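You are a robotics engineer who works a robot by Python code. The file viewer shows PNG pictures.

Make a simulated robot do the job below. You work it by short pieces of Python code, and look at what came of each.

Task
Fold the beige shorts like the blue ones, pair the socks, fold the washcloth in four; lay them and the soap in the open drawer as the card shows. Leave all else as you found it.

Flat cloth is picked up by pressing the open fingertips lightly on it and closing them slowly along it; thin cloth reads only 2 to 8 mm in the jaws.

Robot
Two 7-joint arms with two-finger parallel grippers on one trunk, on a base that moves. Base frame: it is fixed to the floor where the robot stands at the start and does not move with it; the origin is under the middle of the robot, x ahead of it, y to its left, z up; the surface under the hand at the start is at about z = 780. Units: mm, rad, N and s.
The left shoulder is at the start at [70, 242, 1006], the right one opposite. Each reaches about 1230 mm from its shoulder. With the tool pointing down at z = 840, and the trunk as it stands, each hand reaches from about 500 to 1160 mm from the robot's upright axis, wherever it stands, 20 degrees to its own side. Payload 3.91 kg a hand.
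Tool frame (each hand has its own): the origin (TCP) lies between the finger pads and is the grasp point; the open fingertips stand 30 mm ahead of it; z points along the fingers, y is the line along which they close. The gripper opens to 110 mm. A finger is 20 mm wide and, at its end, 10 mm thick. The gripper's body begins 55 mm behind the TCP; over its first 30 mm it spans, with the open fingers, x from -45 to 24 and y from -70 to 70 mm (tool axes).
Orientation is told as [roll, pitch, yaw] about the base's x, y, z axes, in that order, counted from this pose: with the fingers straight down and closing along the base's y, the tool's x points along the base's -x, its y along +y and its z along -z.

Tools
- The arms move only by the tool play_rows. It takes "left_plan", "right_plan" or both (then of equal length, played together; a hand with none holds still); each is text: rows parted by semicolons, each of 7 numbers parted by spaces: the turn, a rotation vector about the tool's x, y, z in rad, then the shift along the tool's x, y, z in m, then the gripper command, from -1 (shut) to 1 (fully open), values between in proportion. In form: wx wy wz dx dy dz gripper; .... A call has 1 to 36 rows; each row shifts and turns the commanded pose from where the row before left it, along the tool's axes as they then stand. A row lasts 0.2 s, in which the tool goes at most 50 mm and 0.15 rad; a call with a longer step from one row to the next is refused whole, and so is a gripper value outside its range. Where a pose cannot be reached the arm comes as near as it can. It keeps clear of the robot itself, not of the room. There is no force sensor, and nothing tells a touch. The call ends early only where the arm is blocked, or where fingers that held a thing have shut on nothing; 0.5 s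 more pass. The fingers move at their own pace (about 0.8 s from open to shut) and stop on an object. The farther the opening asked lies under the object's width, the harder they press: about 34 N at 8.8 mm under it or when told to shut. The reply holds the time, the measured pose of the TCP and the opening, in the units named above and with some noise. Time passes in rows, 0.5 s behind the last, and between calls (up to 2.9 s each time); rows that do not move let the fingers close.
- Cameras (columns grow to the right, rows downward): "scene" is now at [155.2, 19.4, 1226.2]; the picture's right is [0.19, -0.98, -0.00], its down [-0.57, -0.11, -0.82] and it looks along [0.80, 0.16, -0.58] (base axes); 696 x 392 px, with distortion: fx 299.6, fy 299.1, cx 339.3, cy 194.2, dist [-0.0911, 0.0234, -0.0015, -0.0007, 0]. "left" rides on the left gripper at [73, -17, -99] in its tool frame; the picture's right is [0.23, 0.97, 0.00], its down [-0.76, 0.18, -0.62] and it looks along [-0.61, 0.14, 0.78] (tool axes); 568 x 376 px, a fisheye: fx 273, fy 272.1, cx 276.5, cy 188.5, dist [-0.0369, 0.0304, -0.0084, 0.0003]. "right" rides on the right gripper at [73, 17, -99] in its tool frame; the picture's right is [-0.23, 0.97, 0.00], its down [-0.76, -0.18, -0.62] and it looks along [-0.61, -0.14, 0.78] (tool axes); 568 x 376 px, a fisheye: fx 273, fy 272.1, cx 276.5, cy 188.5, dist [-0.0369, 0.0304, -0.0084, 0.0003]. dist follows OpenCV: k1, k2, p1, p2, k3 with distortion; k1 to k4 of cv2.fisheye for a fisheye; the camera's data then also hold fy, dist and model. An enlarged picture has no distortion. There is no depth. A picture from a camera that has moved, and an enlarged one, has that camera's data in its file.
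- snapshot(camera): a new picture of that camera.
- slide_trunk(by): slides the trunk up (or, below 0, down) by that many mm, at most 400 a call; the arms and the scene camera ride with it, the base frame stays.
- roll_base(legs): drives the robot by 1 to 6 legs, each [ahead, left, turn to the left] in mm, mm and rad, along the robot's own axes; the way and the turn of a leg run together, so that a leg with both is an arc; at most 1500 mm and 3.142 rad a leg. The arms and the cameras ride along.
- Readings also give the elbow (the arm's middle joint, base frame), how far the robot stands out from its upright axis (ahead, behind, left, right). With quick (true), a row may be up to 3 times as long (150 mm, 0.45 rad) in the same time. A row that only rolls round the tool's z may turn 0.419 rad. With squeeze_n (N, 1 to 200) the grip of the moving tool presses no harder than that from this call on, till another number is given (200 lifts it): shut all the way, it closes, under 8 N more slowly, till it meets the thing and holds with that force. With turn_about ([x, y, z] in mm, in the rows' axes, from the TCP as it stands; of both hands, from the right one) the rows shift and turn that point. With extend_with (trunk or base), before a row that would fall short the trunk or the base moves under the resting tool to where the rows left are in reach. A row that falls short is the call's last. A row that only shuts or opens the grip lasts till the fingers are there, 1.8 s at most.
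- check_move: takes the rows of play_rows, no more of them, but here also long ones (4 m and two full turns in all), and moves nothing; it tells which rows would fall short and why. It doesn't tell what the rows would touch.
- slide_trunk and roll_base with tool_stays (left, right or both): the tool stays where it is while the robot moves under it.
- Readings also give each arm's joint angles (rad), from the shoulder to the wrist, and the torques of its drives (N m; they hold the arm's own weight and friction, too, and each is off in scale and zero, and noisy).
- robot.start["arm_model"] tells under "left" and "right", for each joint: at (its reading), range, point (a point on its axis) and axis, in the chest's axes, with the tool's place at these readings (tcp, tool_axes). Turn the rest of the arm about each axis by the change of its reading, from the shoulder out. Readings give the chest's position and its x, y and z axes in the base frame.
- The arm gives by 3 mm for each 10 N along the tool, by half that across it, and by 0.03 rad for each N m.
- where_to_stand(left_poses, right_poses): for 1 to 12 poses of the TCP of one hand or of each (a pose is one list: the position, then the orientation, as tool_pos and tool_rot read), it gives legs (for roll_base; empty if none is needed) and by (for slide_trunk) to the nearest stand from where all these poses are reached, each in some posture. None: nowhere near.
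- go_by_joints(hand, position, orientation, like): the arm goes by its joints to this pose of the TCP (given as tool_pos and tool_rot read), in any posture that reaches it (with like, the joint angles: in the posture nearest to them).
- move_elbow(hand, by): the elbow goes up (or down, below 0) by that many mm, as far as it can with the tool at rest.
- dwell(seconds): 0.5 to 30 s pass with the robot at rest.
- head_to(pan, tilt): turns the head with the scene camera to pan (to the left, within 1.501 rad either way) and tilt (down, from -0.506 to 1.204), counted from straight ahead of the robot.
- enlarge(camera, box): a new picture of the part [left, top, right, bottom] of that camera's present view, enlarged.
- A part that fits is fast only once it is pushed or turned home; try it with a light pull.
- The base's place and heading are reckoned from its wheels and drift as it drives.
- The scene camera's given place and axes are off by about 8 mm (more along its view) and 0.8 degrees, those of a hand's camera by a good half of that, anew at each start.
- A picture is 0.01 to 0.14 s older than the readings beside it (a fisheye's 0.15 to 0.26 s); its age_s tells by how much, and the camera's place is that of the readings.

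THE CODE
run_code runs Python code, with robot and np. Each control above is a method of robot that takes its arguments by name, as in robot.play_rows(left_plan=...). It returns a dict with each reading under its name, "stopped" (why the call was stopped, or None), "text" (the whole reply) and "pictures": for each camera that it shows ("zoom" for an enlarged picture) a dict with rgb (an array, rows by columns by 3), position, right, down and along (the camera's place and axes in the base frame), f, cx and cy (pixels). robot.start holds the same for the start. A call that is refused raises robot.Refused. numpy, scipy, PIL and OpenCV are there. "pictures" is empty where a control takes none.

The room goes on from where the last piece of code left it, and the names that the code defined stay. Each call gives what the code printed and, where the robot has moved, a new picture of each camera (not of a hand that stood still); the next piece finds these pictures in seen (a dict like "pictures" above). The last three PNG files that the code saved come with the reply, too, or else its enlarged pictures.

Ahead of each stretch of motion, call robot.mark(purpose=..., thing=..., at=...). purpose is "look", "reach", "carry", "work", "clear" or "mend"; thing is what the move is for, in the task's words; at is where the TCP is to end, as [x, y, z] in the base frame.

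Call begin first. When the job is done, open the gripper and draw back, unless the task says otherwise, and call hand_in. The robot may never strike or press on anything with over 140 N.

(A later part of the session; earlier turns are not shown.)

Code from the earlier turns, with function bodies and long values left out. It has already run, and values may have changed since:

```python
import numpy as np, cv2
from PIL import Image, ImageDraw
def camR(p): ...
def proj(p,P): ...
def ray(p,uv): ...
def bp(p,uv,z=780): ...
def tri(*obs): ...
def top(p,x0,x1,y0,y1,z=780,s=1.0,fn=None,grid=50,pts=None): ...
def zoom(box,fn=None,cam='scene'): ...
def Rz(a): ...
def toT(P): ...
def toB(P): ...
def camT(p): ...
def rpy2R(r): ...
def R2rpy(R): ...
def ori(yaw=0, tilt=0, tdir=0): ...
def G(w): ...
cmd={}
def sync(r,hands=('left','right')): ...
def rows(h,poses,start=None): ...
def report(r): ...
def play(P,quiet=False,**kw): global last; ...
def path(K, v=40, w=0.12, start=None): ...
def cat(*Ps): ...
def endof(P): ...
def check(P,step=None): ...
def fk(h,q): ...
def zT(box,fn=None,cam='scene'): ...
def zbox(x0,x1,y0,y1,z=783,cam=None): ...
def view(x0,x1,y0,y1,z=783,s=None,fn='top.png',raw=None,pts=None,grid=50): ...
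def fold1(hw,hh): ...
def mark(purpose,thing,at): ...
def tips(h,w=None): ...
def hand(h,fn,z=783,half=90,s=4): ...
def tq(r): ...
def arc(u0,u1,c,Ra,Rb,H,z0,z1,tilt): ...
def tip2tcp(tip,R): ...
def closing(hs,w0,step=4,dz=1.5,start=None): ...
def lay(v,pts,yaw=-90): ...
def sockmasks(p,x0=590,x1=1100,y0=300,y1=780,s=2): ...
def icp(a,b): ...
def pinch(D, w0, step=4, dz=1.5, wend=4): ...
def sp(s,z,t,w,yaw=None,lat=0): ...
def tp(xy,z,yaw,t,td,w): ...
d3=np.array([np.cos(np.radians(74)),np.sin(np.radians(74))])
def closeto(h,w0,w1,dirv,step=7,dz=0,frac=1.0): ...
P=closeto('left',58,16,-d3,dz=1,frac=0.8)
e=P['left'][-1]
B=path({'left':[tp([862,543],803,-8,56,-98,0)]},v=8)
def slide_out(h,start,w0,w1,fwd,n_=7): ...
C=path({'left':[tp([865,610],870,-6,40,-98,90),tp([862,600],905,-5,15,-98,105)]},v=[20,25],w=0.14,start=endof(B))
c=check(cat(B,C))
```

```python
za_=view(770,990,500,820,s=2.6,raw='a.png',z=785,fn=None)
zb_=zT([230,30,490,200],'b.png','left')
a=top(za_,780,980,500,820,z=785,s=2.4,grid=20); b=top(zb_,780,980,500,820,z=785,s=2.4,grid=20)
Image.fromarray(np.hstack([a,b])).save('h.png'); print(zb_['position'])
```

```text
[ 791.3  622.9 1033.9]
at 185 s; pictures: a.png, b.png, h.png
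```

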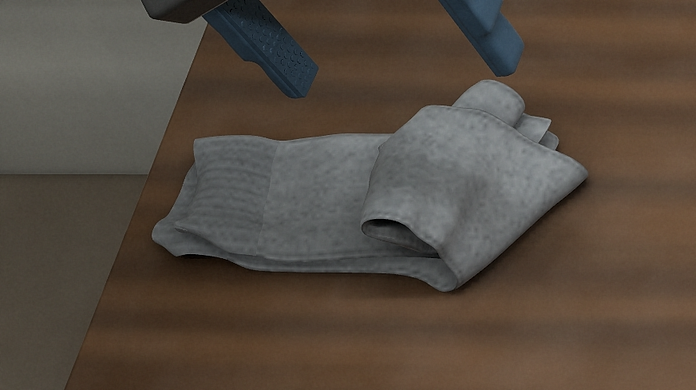

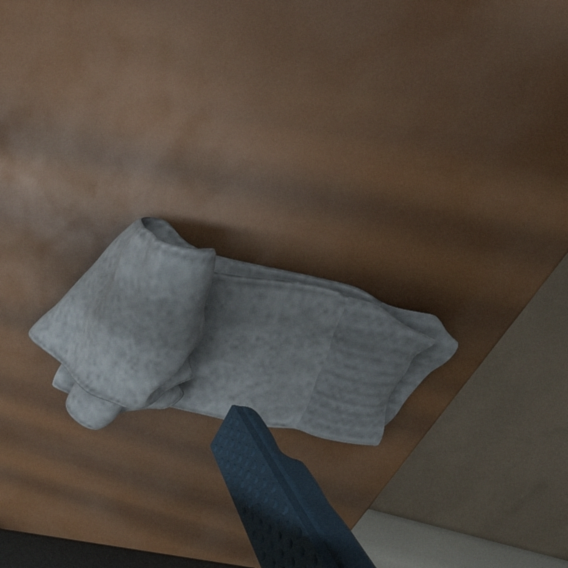

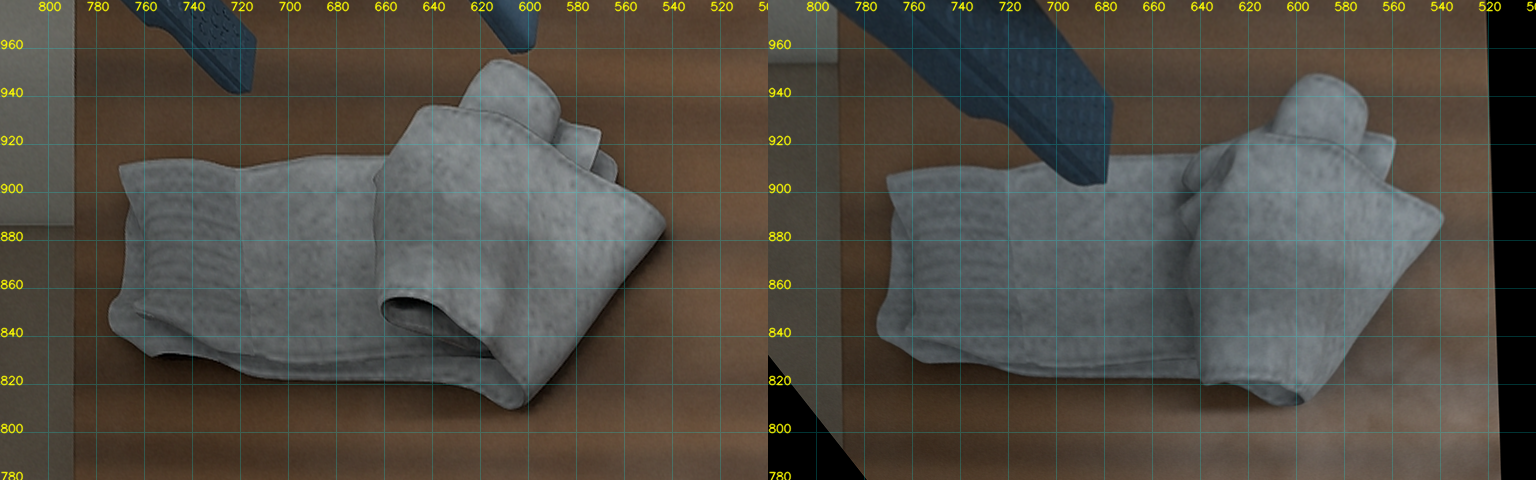

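```python
d3=np.array([np.cos(np.radians(84)),np.sin(np.radians(84))]); gc=np.array([868,601.])
A=path({'left':[tp(gc,850,-6,2,-96,106),tp(gc,793,-6,0,0,106)]},v=[25,16])
c=check(A)
if 'every row' in c['text']:
    mark('reach','socks',A['left'][-1][0]); r=play(A,quiet=True)
    zb_=zT([120,20,440,240],'a.png','left')
    mark('work','socks',cmd['left'][0]-np.r_[d3,0]*45)
    P=closeto('left',106,20,-d3,dz=0,frac=0.9); e=P['left'][-1]; P['left']+=[(e[0],e[1],0)]
    r=play(P)
    zb_=zT([120,20,440,240],'b.png','left'); za_=zT([192,158,292,228],'c.png')
```

```text
every row is in reach
t=190.8
 left [863.6 561.6 821.2] err [-0.4  0.6 -1.8] rot err [-0.1  0.2 -0.4] w=11.0 j=[0.87, 0.94, -1.29, 2.0, 1.07, -1.46, 0.92] elbow [ 572.  968. 1089.]
 right [ 799.9  151.1 1010.3] err [-0.1  1.1  0.3] rot err [-0.1 -0.1  0.1] w=43.0 j=[1.48, 0.9, -1.7, 2.27, -1.75, 1.45, -1.05] elbow [ 666. -330. 1270.]
at 191 s; pictures: scene, left, a.png, b.png, c.png
```

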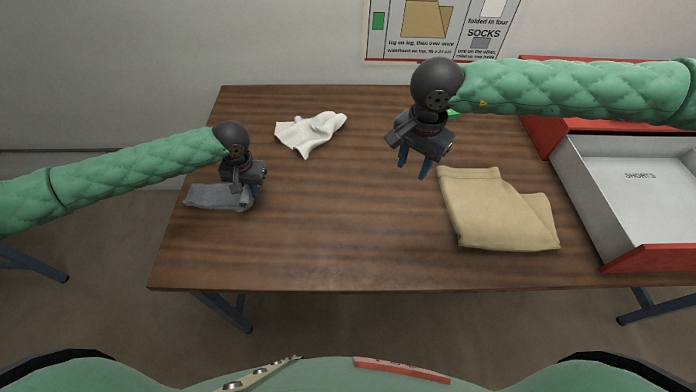

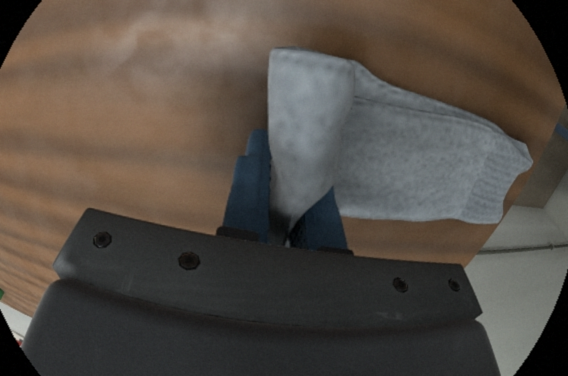

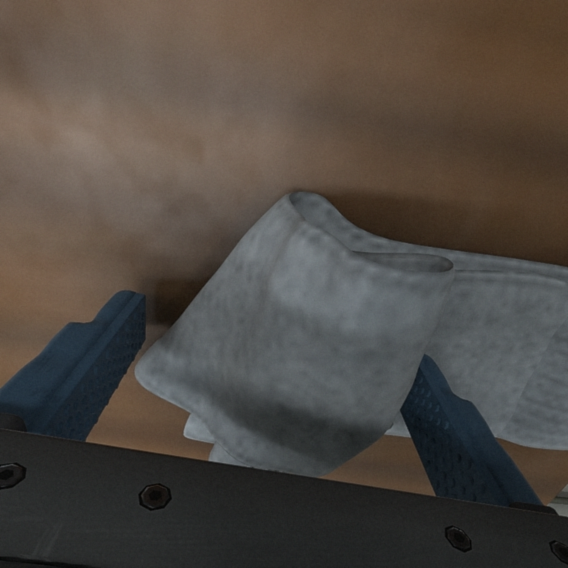

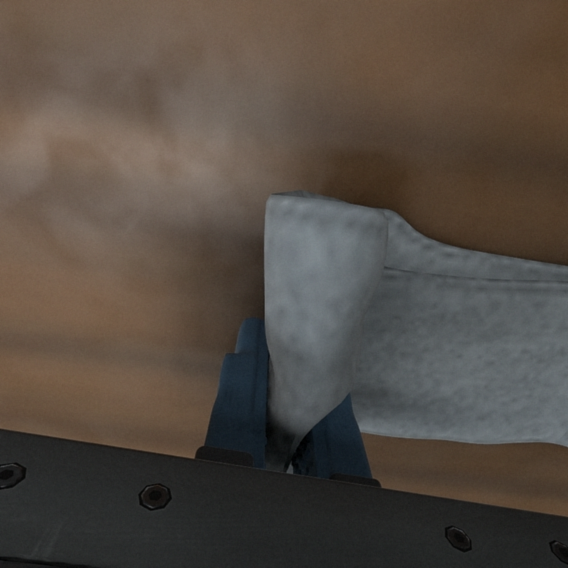

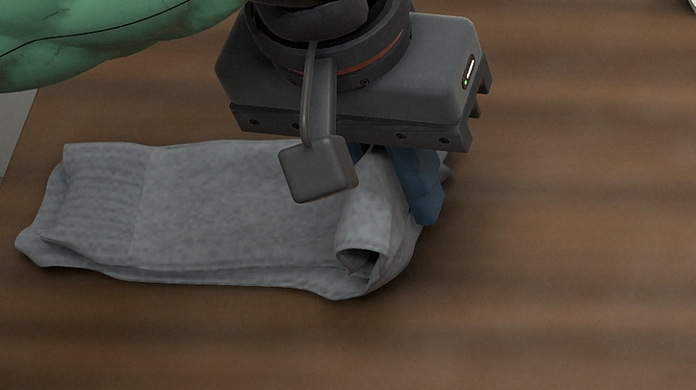

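```python
B=path({'left':[tp([864,520],803,-5,8,-95,0),tp([862,410],812,-3,28,-93,0),tp([862,398],816,-2,44,-92,0),tp([863,428],803,-2,56,-92,0)]},v=[24,28,14,12],w=0.11)
c=check(B)
if 'every row' in c['text']:
    mark('work','socks',B['left'][-1][0]); r=play(B)
    zb_=zT([120,0,440,240],'b.png','left'); za_=view(780,960,360,660,s=2.6,raw='a.png',z=790)
```

```text
every row is in reach
t=193.8
 left [863.7 453.3 818.6] err [-0.2  1.9 -1.2] rot err [ 0.2 -0.1  0.1] w=10.2 j=[0.54, 0.89, -0.99, 1.87, 1.78, -0.87, 0.41] elbow [ 504.  953. 1004.]
 right [ 799.8  151.2 1010.4] err [-0.2  1.2  0.4] rot err [-0.1 -0.1  0.1] w=43.0 j=[1.48, 0.9, -1.7, 2.27, -1.75, 1.45, -1.05] elbow [ 666. -330. 1271.]
at 195 s; pictures: scene, left, b.png, a.png, top.png
```

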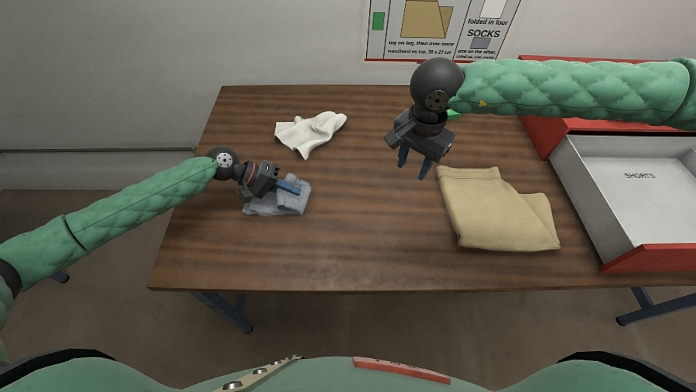

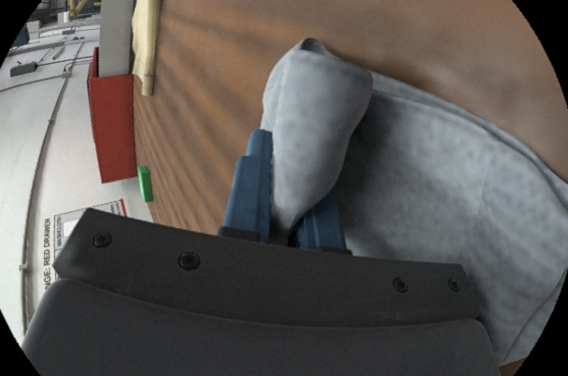

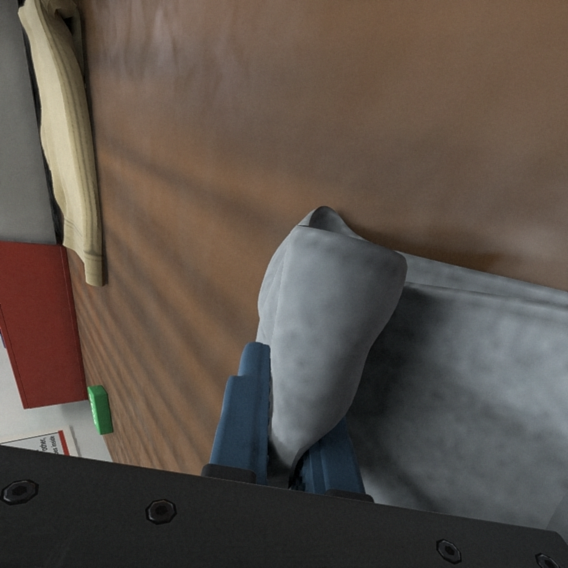

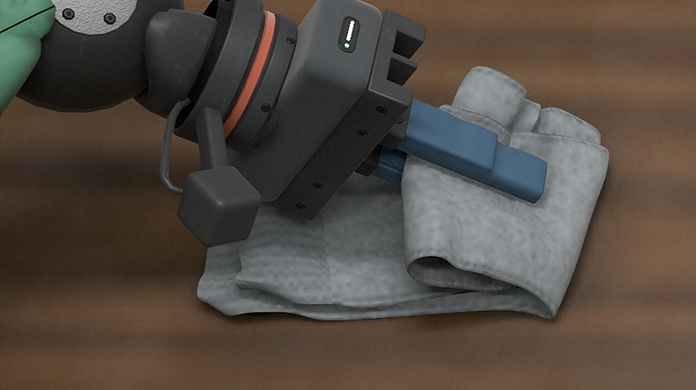

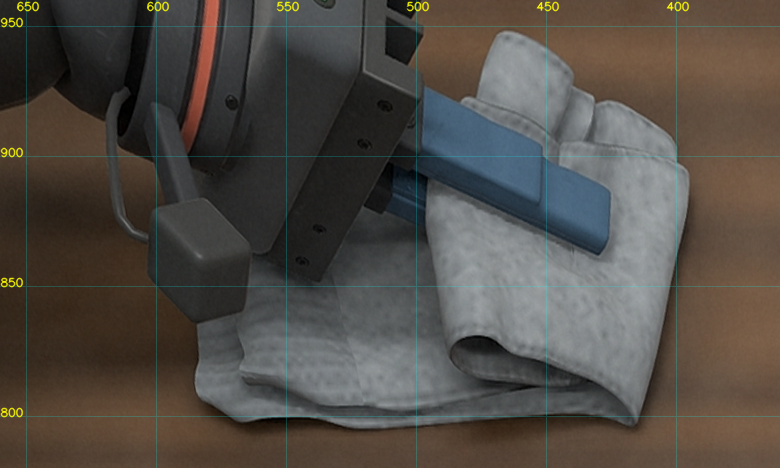

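```python
B={'left':slide_out('left',(cmd['left'][0]+[0,0,3],cmd['left'][1],0),12,76,46)}
C=path({'left':[tp([864,495],872,-2,40,-92,70),tp([860,470],890,-4,12,-92,60)]},v=[20,25],w=0.14,start=endof(B))
c=check(cat(B,C))
if 'every row' in c['text']:
    mark('clear','socks',C['left'][-1][0]); r=play(cat(B,C))
    za_=view(770,990,360,680,s=2.6,raw='a.png',z=785,fn=None); zb_=zT([130,20,440,220],'b.png','left')
    a=top(za_,770,970,360,680,z=785,s=2.4,grid=20); b=top(zb_,770,970,360,680,z=785,s=2.4,grid=20)
    Image.fromarray(np.hstack([a,b])).save('h.png'); print(zb_['position'])
```

```text
every row is in reach
t=198.7
 left [860.2 475.8 917.9] err [-0.1  1.  -1.4] rot err [0.1 0.2 0. ] w=59.0 j=[0.91, 0.87, -1.18, 2.09, 1.24, -1.46, 1.04] elbow [ 601.  947. 1089.]
 right [ 799.8  150.8 1010.4] err [-0.2  0.8  0.4] rot err [-0.1 -0.1  0.1] w=43.0 j=[1.48, 0.9, -1.7, 2.27, -1.75, 1.45, -1.05] elbow [ 666. -330. 1271.]
[ 786.5  484.3 1018.4]
at 199 s; pictures: scene, left, a.png, b.png, h.png
```

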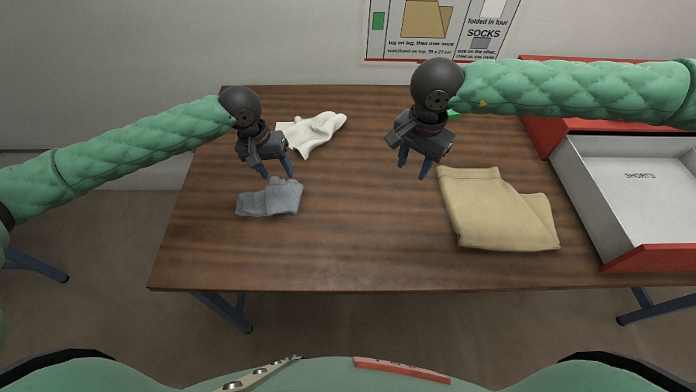

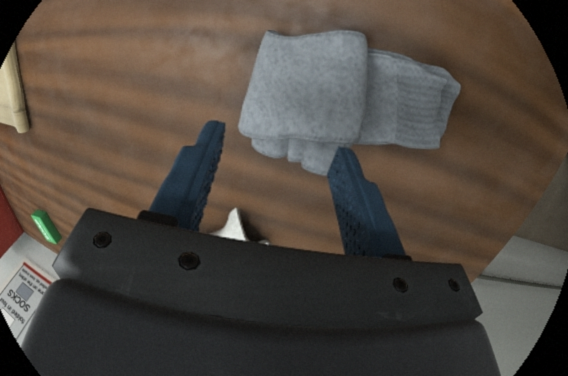

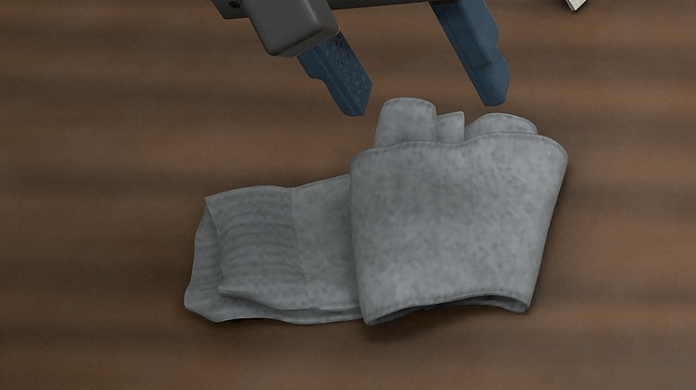

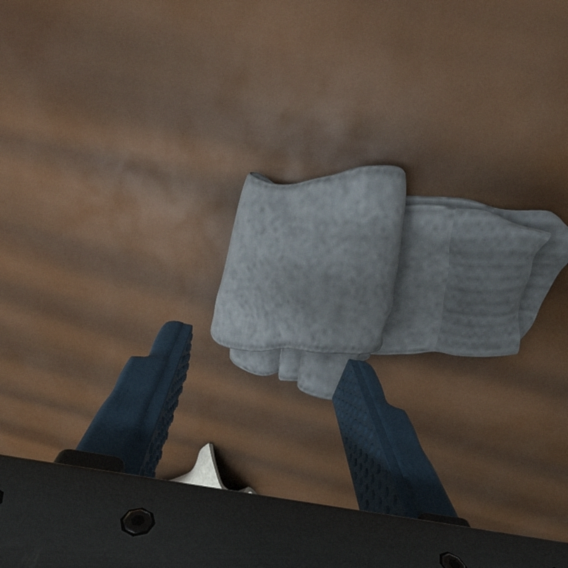

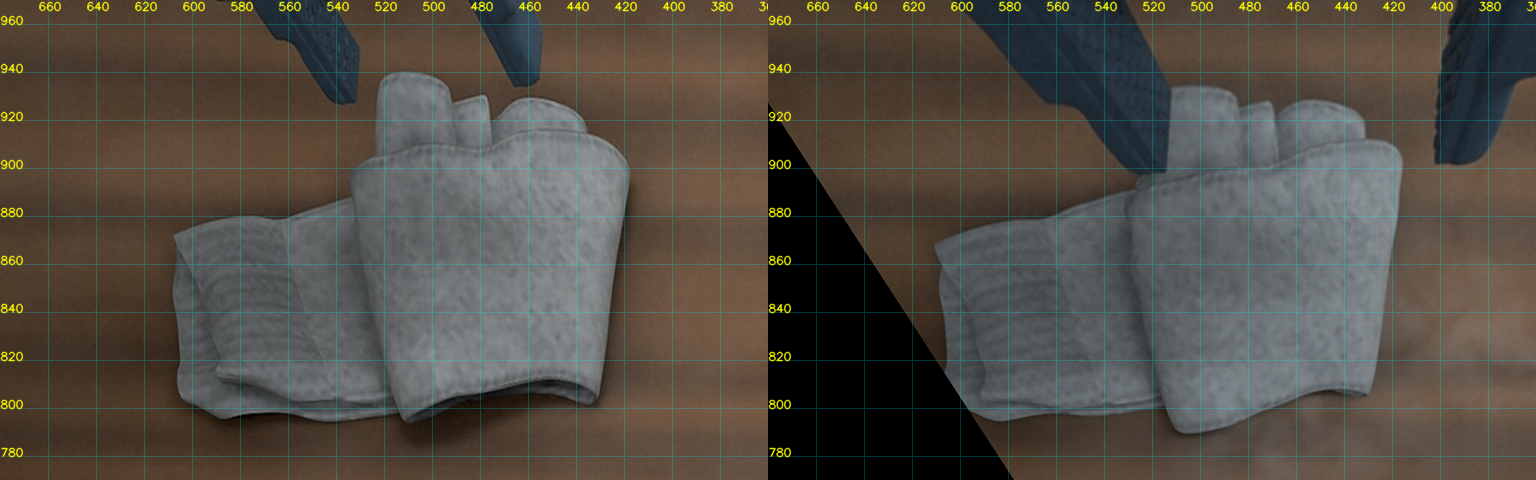

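```python
d3=np.array([0,1.]); gc=np.array([863,449.])
A=path({'left':[tp(gc,822,0,5,90,60),tp(gc,784.5,0,5,90,60)]},v=[25,10])
c=check(A)
if 'every row' in c['text']:
    mark('reach','socks',A['left'][-1][0]); r=play(A); tq(r)
    zb_=zT([120,20,440,240],'a.png','left')
    mark('work','socks',cmd['left'][0]+np.r_[d3,0]*24)
    r=play(pinch({'left':d3},60,step=5,dz=3,wend=12))
    zb_=zT([120,20,440,240],'b.png','left'); za_=zT([222,158,322,228],'c.png')
```

```text
every row is in reach
t=200.8
 left [862.7 444.6 819.5] err [-0.3 -0.3  5.1] rot err [ 1.  -0.3  0. ] w=59.2 j=[0.91, 0.71, -1.36, 1.96, 0.98, -1.63, 1.2] elbow [ 645.  879. 1047.]
 right [ 799.6  149.7 1010. ] err [-0.4 -0.3  0. ] rot err [ 0.1 -0.1  0.1] w=43.0 j=[1.48, 0.9, -1.71, 2.27, -1.75, 1.45, -1.05] elbow [ 668. -330. 1270.]
{'left': [28.5, 13.9, 9.1, 3.9, -0.1, 1.1, -0.3], 'right': [26.2, -1.8, 18.4, 5.9, 0.7, 0.2, 0.2]}
t=203.5
 left [863.1 467.2 822.4] err [ 0.1 -1.7  5. ] rot err [ 0.1 -0.1 -0.2] w=8.8 j=[0.9, 0.75, -1.34, 1.98, 0.99, -1.61, 1.17] elbow [ 632.  898. 1055.]
 right [ 799.7  149.7 1010.2] err [-0.3 -0.3  0.2] rot err [ 0.1 -0.1  0.1] w=43.0 j=[1.48, 0.9, -1.7, 2.27, -1.75, 1.45, -1.05] elbow [ 667. -331. 1270.]
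at 204 s; pictures: scene, left, a.png, b.png, c.png
```

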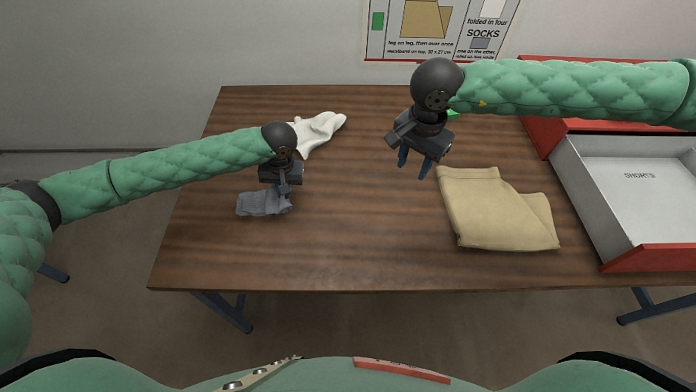

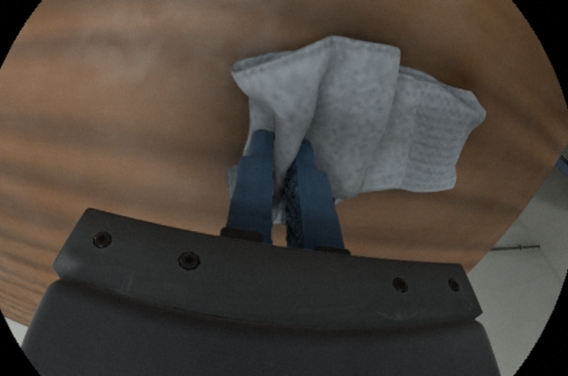

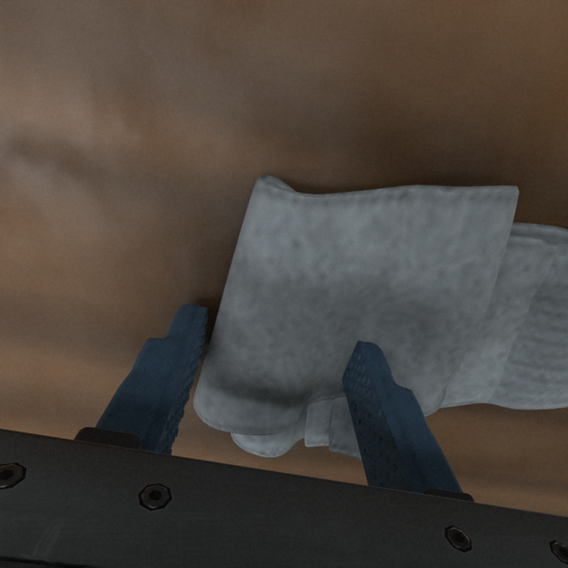

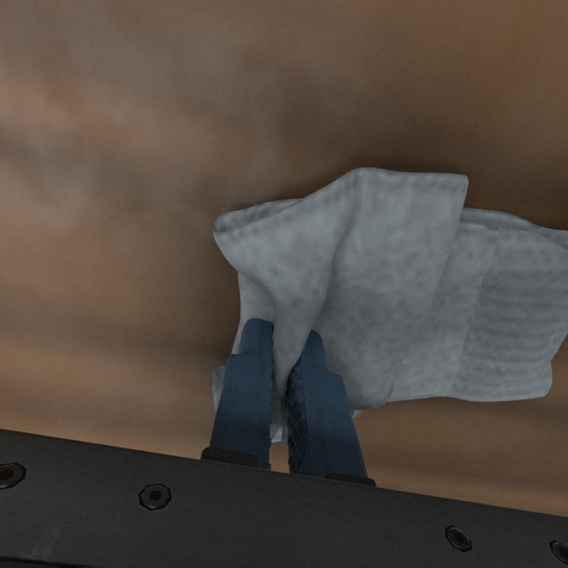

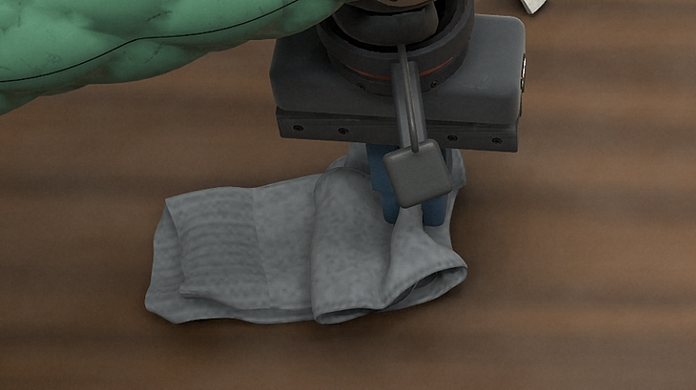

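```python
B=path({'left':[tp([863,469],822,0,12,-90,0),tp([861,488],837,2,33,-88,0),tp([856,523],828,5,49,-85,0),tp([852,549],810,7,56,-83,0)]},v=12,w=0.11)
c=check(B)
if 'every row' in c['text']:
    mark('work','socks',B['left'][-1][0]); r=play(B)
    zb_=zT([120,0,440,240],'b.png','left'); za_=view(770,960,440,680,s=2.8,raw='a.png',z=795)
```

```text
every row is in reach
t=207.1
 left [848.4 573.7 826. ] err [-0.5  1.5 -0.8] rot err [0.2 0.2 0.2] w=7.5 j=[0.45, 1.1, -0.93, 1.91, 1.95, -0.75, 0.33] elbow [ 438. 1021. 1070.]
 right [ 799.9  151.6 1010.4] err [-0.1  1.6  0.4] rot err [-0.1 -0.1  0.1] w=43.0 j=[1.48, 0.9, -1.7, 2.27, -1.75, 1.45, -1.05] elbow [ 666. -330. 1270.]
at 207 s; pictures: scene, left, b.png, a.png, top.png
```

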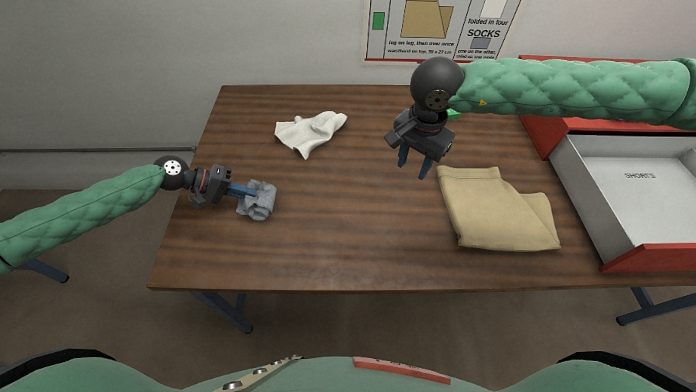

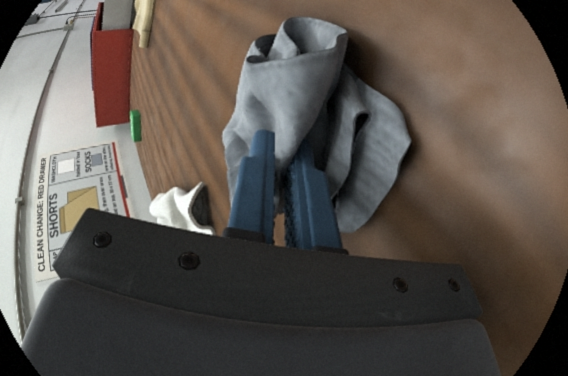

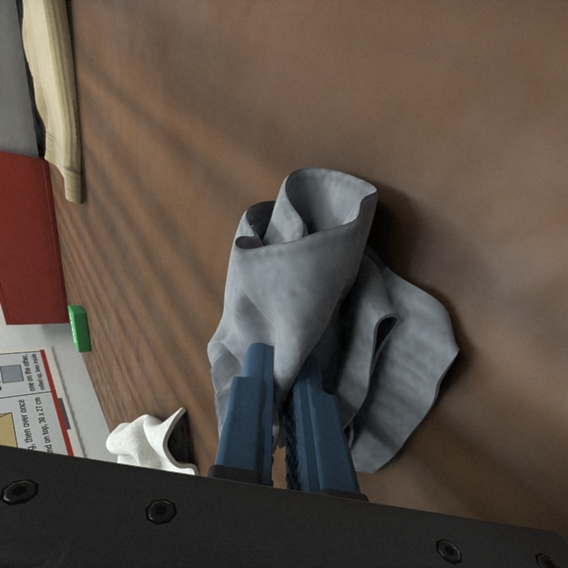

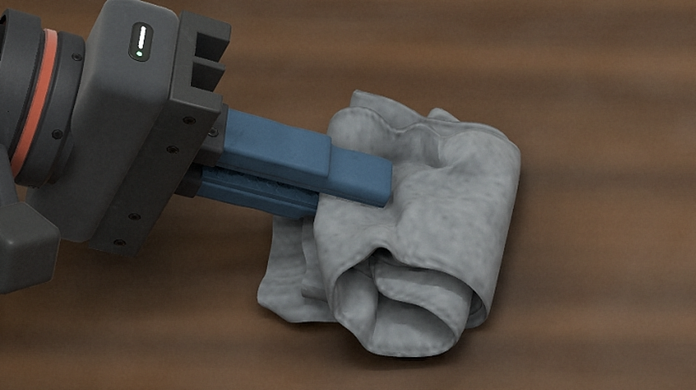

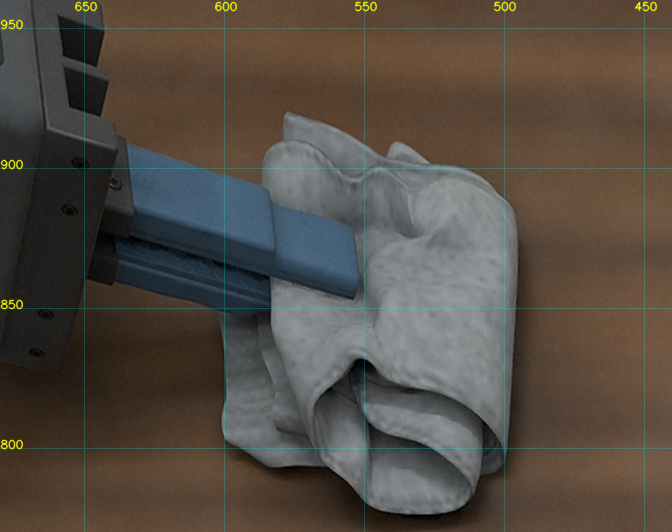

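```python
B=path({'left':[tp([850,564],809,7,57,-83,0)]},v=8)
B['left']+=slide_out('left',B['left'][-1],8,56,30,n_=5)
C=path({'left':[tp([846,612],868,4,42,-86,56),tp([845,600],920,0,15,-90,56)]},v=[20,28],w=0.14,start=endof(B))
c=check(cat(B,C))
if 'every row' in c['text']:
    r=play(B,quiet=True); mark('clear','socks',C['left'][-1][0]); r=play(C)
    za_=view(750,960,460,680,s=2.6,raw='a.png',z=785,fn=None); zb_=zT([130,0,390,200],'b.png','left')
    a=top(za_,750,950,460,680,z=785,s=3,grid=20); b=top(zb_,750,950,460,680,z=785,s=3,grid=20)
    Image.fromarray(np.hstack([a,b])).save('h.png'); print(zb_['position'])
```

```text
every row is in reach
t=211.4
 left [845.2 608.4 947.3] err [ 0.2  2.1 -1.7] rot err [-0.1  0.  -0.1] w=56.2 j=[0.82, 1.13, -1.04, 2.12, 1.39, -1.37, 0.89] elbow [ 502. 1029. 1143.]
 right [ 799.7  151.8 1010.5] err [-0.3  1.8  0.5] rot err [-0.1 -0.1  0.1] w=43.0 j=[1.48, 0.9, -1.7, 2.27, -1.75, 1.45, -1.05] elbow [ 667. -331. 1270.]
[ 771.2  617.5 1047.8]
at 211 s; pictures: scene, left, a.png, b.png, h.png
```

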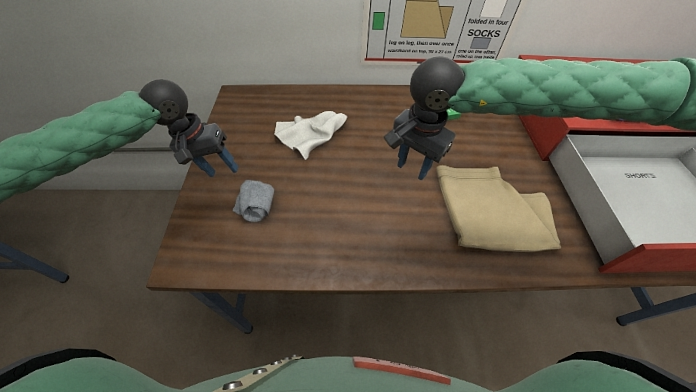

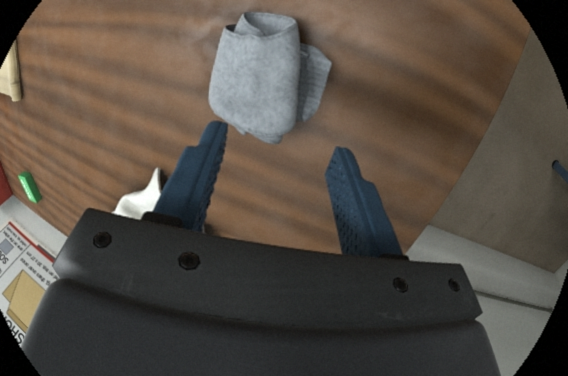

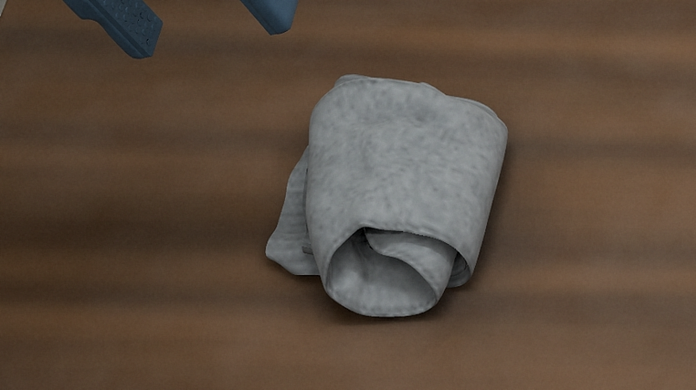

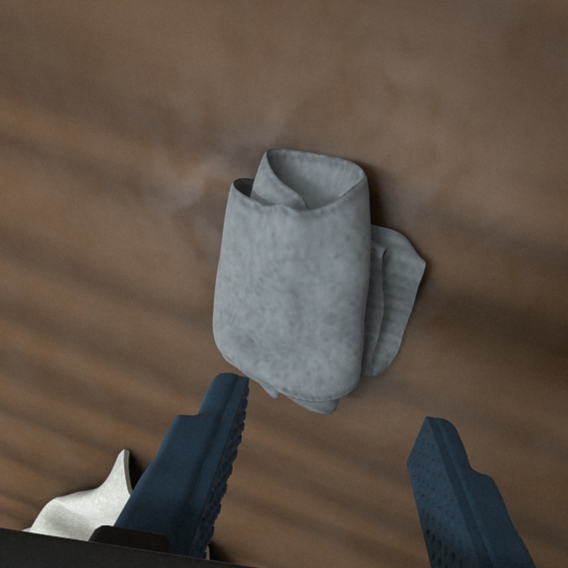

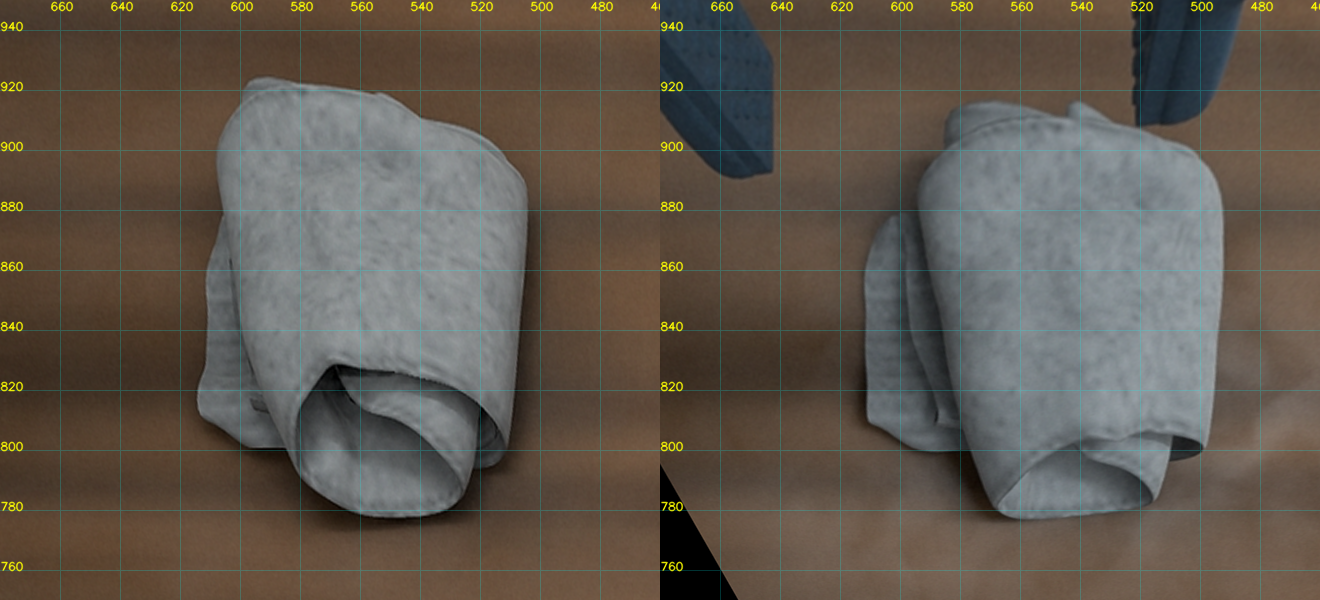

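```python
zw1=view(980,1290,260,590,s=2.8,raw='a.png',z=785)
zw2=zT([90,150,230,250],'b.png','left')
```

```text
at 211 s; pictures: a.png, top.png, b.png
```

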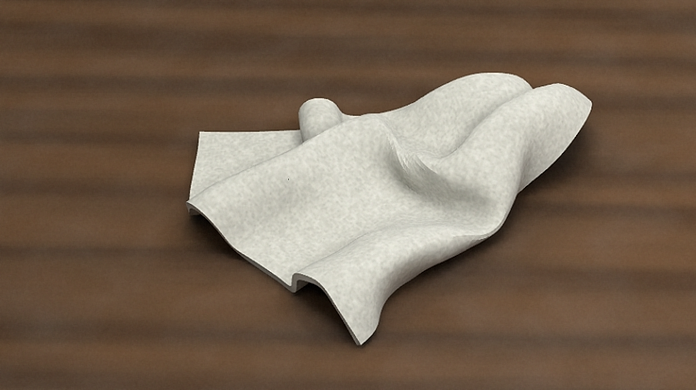

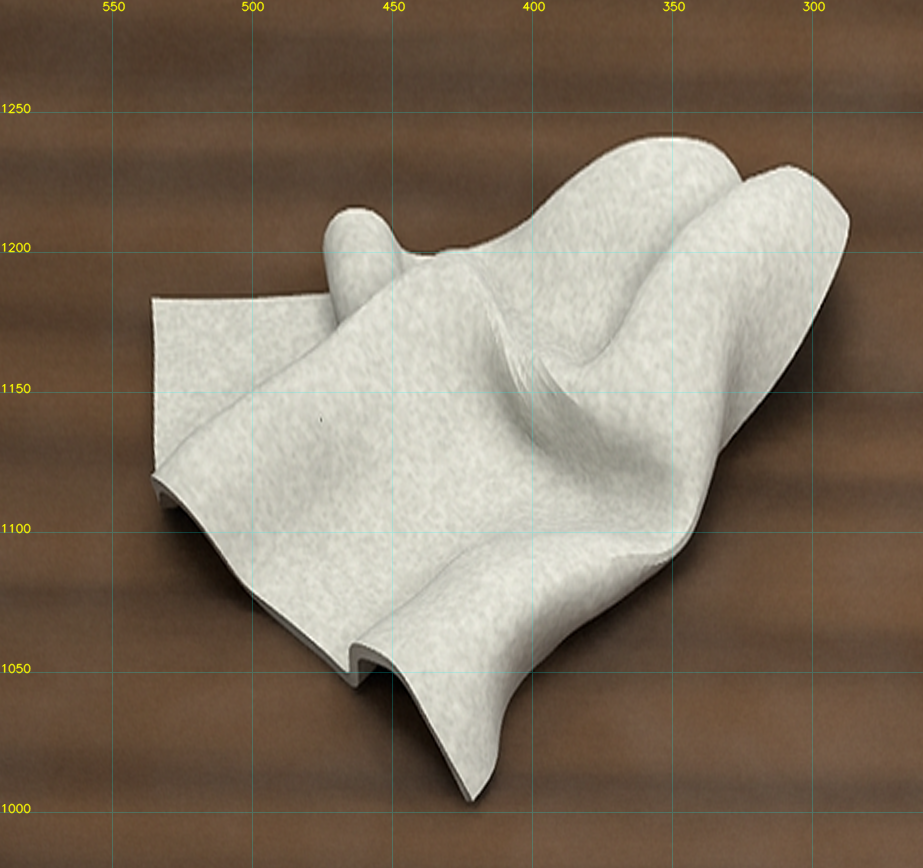

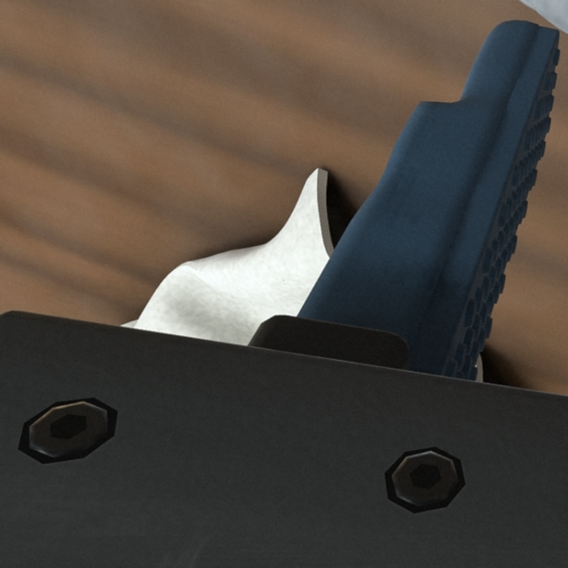

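```python
Bc=np.array([1183,536.]); db=np.array([-.707,-.707]); Ac=np.array([1003,422.]); da=np.array([1,0.03])
gB=Bc+db*31; gA=Ac+da*33
A=path({'left':[tp(gB+[-40,25],890,-38,0,0,34),tp(gB,840,-45,0,0,34)],'right':[tp(gA+[-30,-30],900,-78,10,90,36),tp(gA,840,-88,12,90,36)]},v=[45,25],w=0.14)
c=check(A)
if 'every row' in c['text']:
    mark('reach','washcloth',A['left'][-1][0]); r=play(A)
    zl=zT([130,20,430,240],'a.png','left'); zr=zT([130,0,450,230],'b.png','right')
    a=top(zl,1100,1220,460,580,z=782,s=5,grid=20,pts=tips('left')); b=top(zr,980,1100,360,480,z=782,s=5,grid=20,pts=tips('right'))
    Image.fromarray(np.hstack([a,b])).save('h.png')
```

```text
every row is in reach
t=214.3
 left [1160.9  513.6  867.5] err [-0.2  1.  -2.5] rot err [0.1 0.3 0. ] w=34.2 j=[1.12, 0.53, -1.25, 1.26, 1.17, -1.52, -0.11] elbow [ 740.  798. 1107.]
 right [1035.6  416.2  868.5] err [-0.4  1.  -0.8] rot err [-0.1  0.   0. ] w=37.0 j=[1.28, 0.32, -1.62, 1.47, -1.76, 1.21, -0.44] elbow [ 804.  -65. 1155.]
at 214 s; pictures: scene, right, left, a.png, b.png, h.png
```

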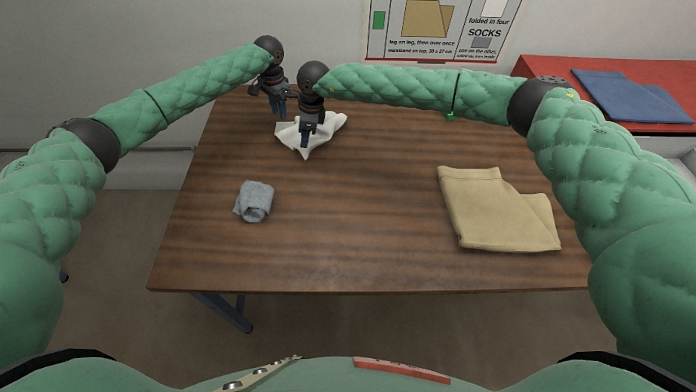

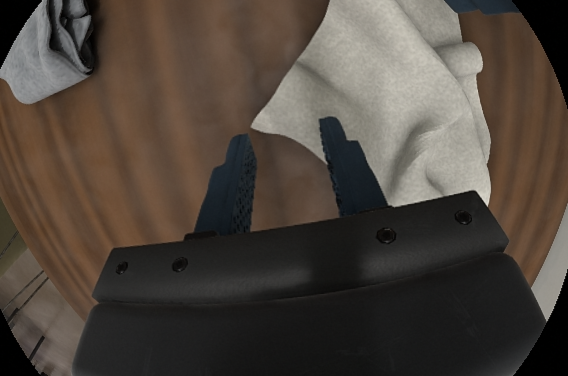

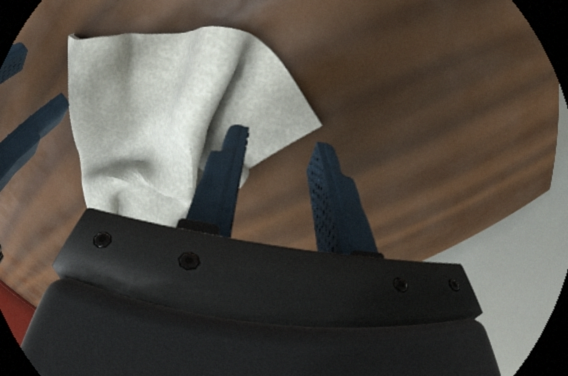

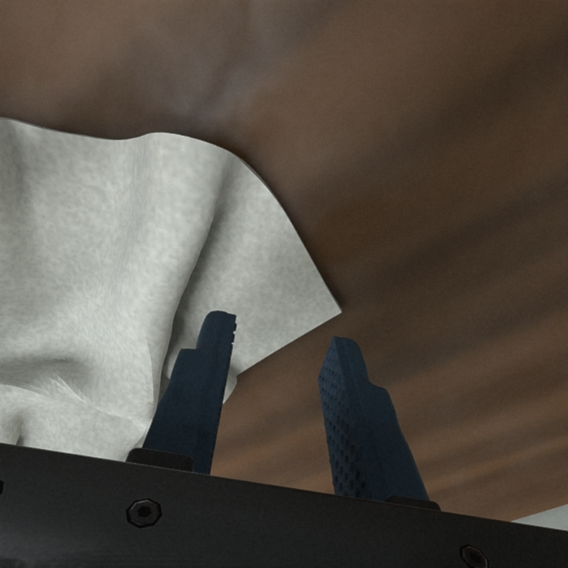

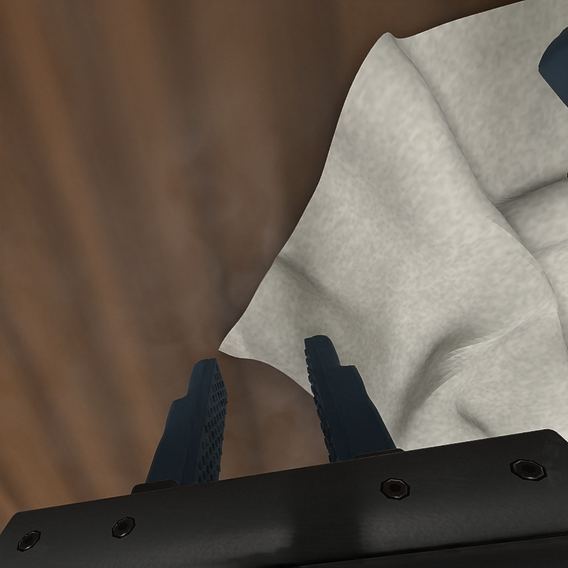

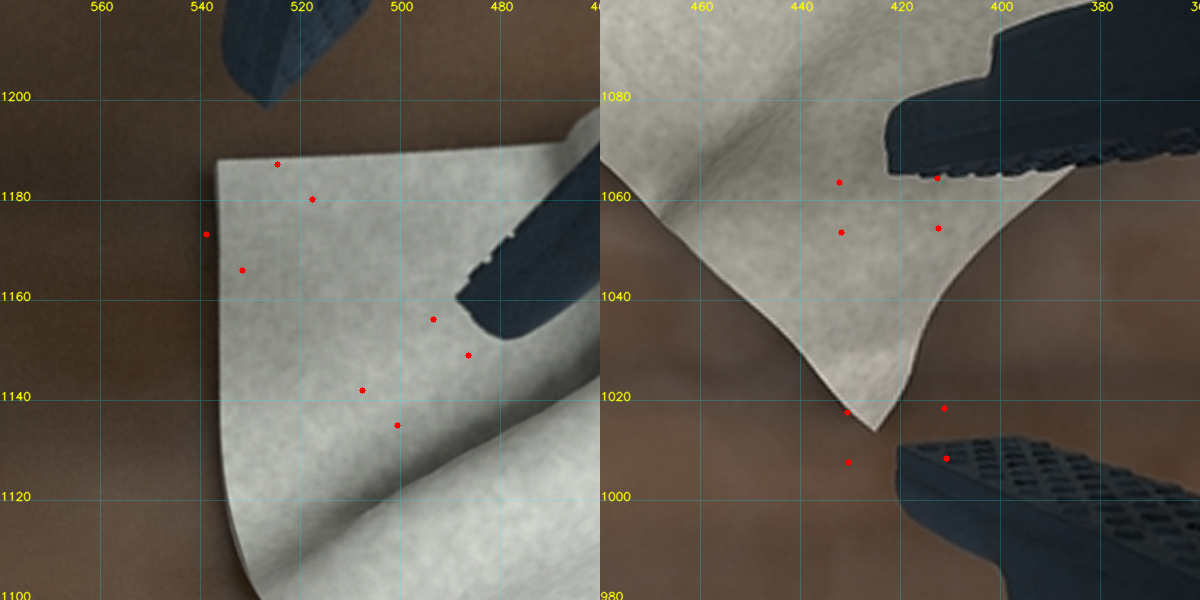

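```python
gB=np.array([1164.5,513.5]); gA=np.array([1043,427.5])
A=path({'left':[tp(gB,800,-45,0,0,34),tp(gB,781,-45,0,0,34)],'right':[tp(gA,800,-86,12,92,34),tp(gA,780.5,-86,12,92,34)]},v=[18,8])
c=check(A)
if 'every row' in c['text']:
    mark('reach','washcloth',A['left'][-1][0]); r=play(A); tq(r)
    zl=zT([170,60,390,240],None,'left'); zr=zT([170,50,390,230],None,'right')
    Image.fromarray(np.hstack([zl['rgb'],zr['rgb']])).save('a.png')
    mark('work','washcloth',A['left'][-1][0])
    r=play(pinch({'left':db,'right':np.array([1,0.07])},34,step=3.5,dz=0.6))
    zl=zT([170,60,390,240],None,'left'); zr=zT([170,50,390,230],None,'right')
    Image.fromarray(np.hstack([zl['rgb'],zr['rgb']])).save('b.png')
```

```text
every row is in reach
t=215.8
 left [1164.4  512.9  813.5] err [-0.1  0.9  2.5] rot err [0.1 0.1 0. ] w=34.2 j=[1.09, 0.5, -1.28, 1.18, 1.16, -1.45, -0.14] elbow [ 740.  781. 1088.]
 right [1043.5  420.3  813.9] err [0.3 0.5 4.1] rot err [-0.4 -0.3 -0.2] w=34.0 j=[1.23, 0.28, -1.64, 1.38, -1.78, 1.16, -0.53] elbow [ 799.  -45. 1128.]
{'left': [45.5, 9.1, 12.8, 4.7, -0.0, -0.1, -0.4], 'right': [32.7, -4.0, 15.3, 6.2, 0.4, 0.3, 0.2]}
t=217.5
 left [1154.8  503.2  813.6] err [0.9 1.8 2. ] rot err [-0.1 -0.3  0. ] w=7.2 j=[1.08, 0.5, -1.28, 1.22, 1.15, -1.45, -0.11] elbow [ 736.  784. 1084.]
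 right [1059.3  422.   813.8] err [1.1 1.2 3.4] rot err [-0.3  0.1 -0.1] w=3.2 j=[1.23, 0.26, -1.63, 1.32, -1.76, 1.17, -0.56] elbow [ 802.  -36. 1128.]
at 218 s; pictures: scene, right, left, a.png, b.png
```

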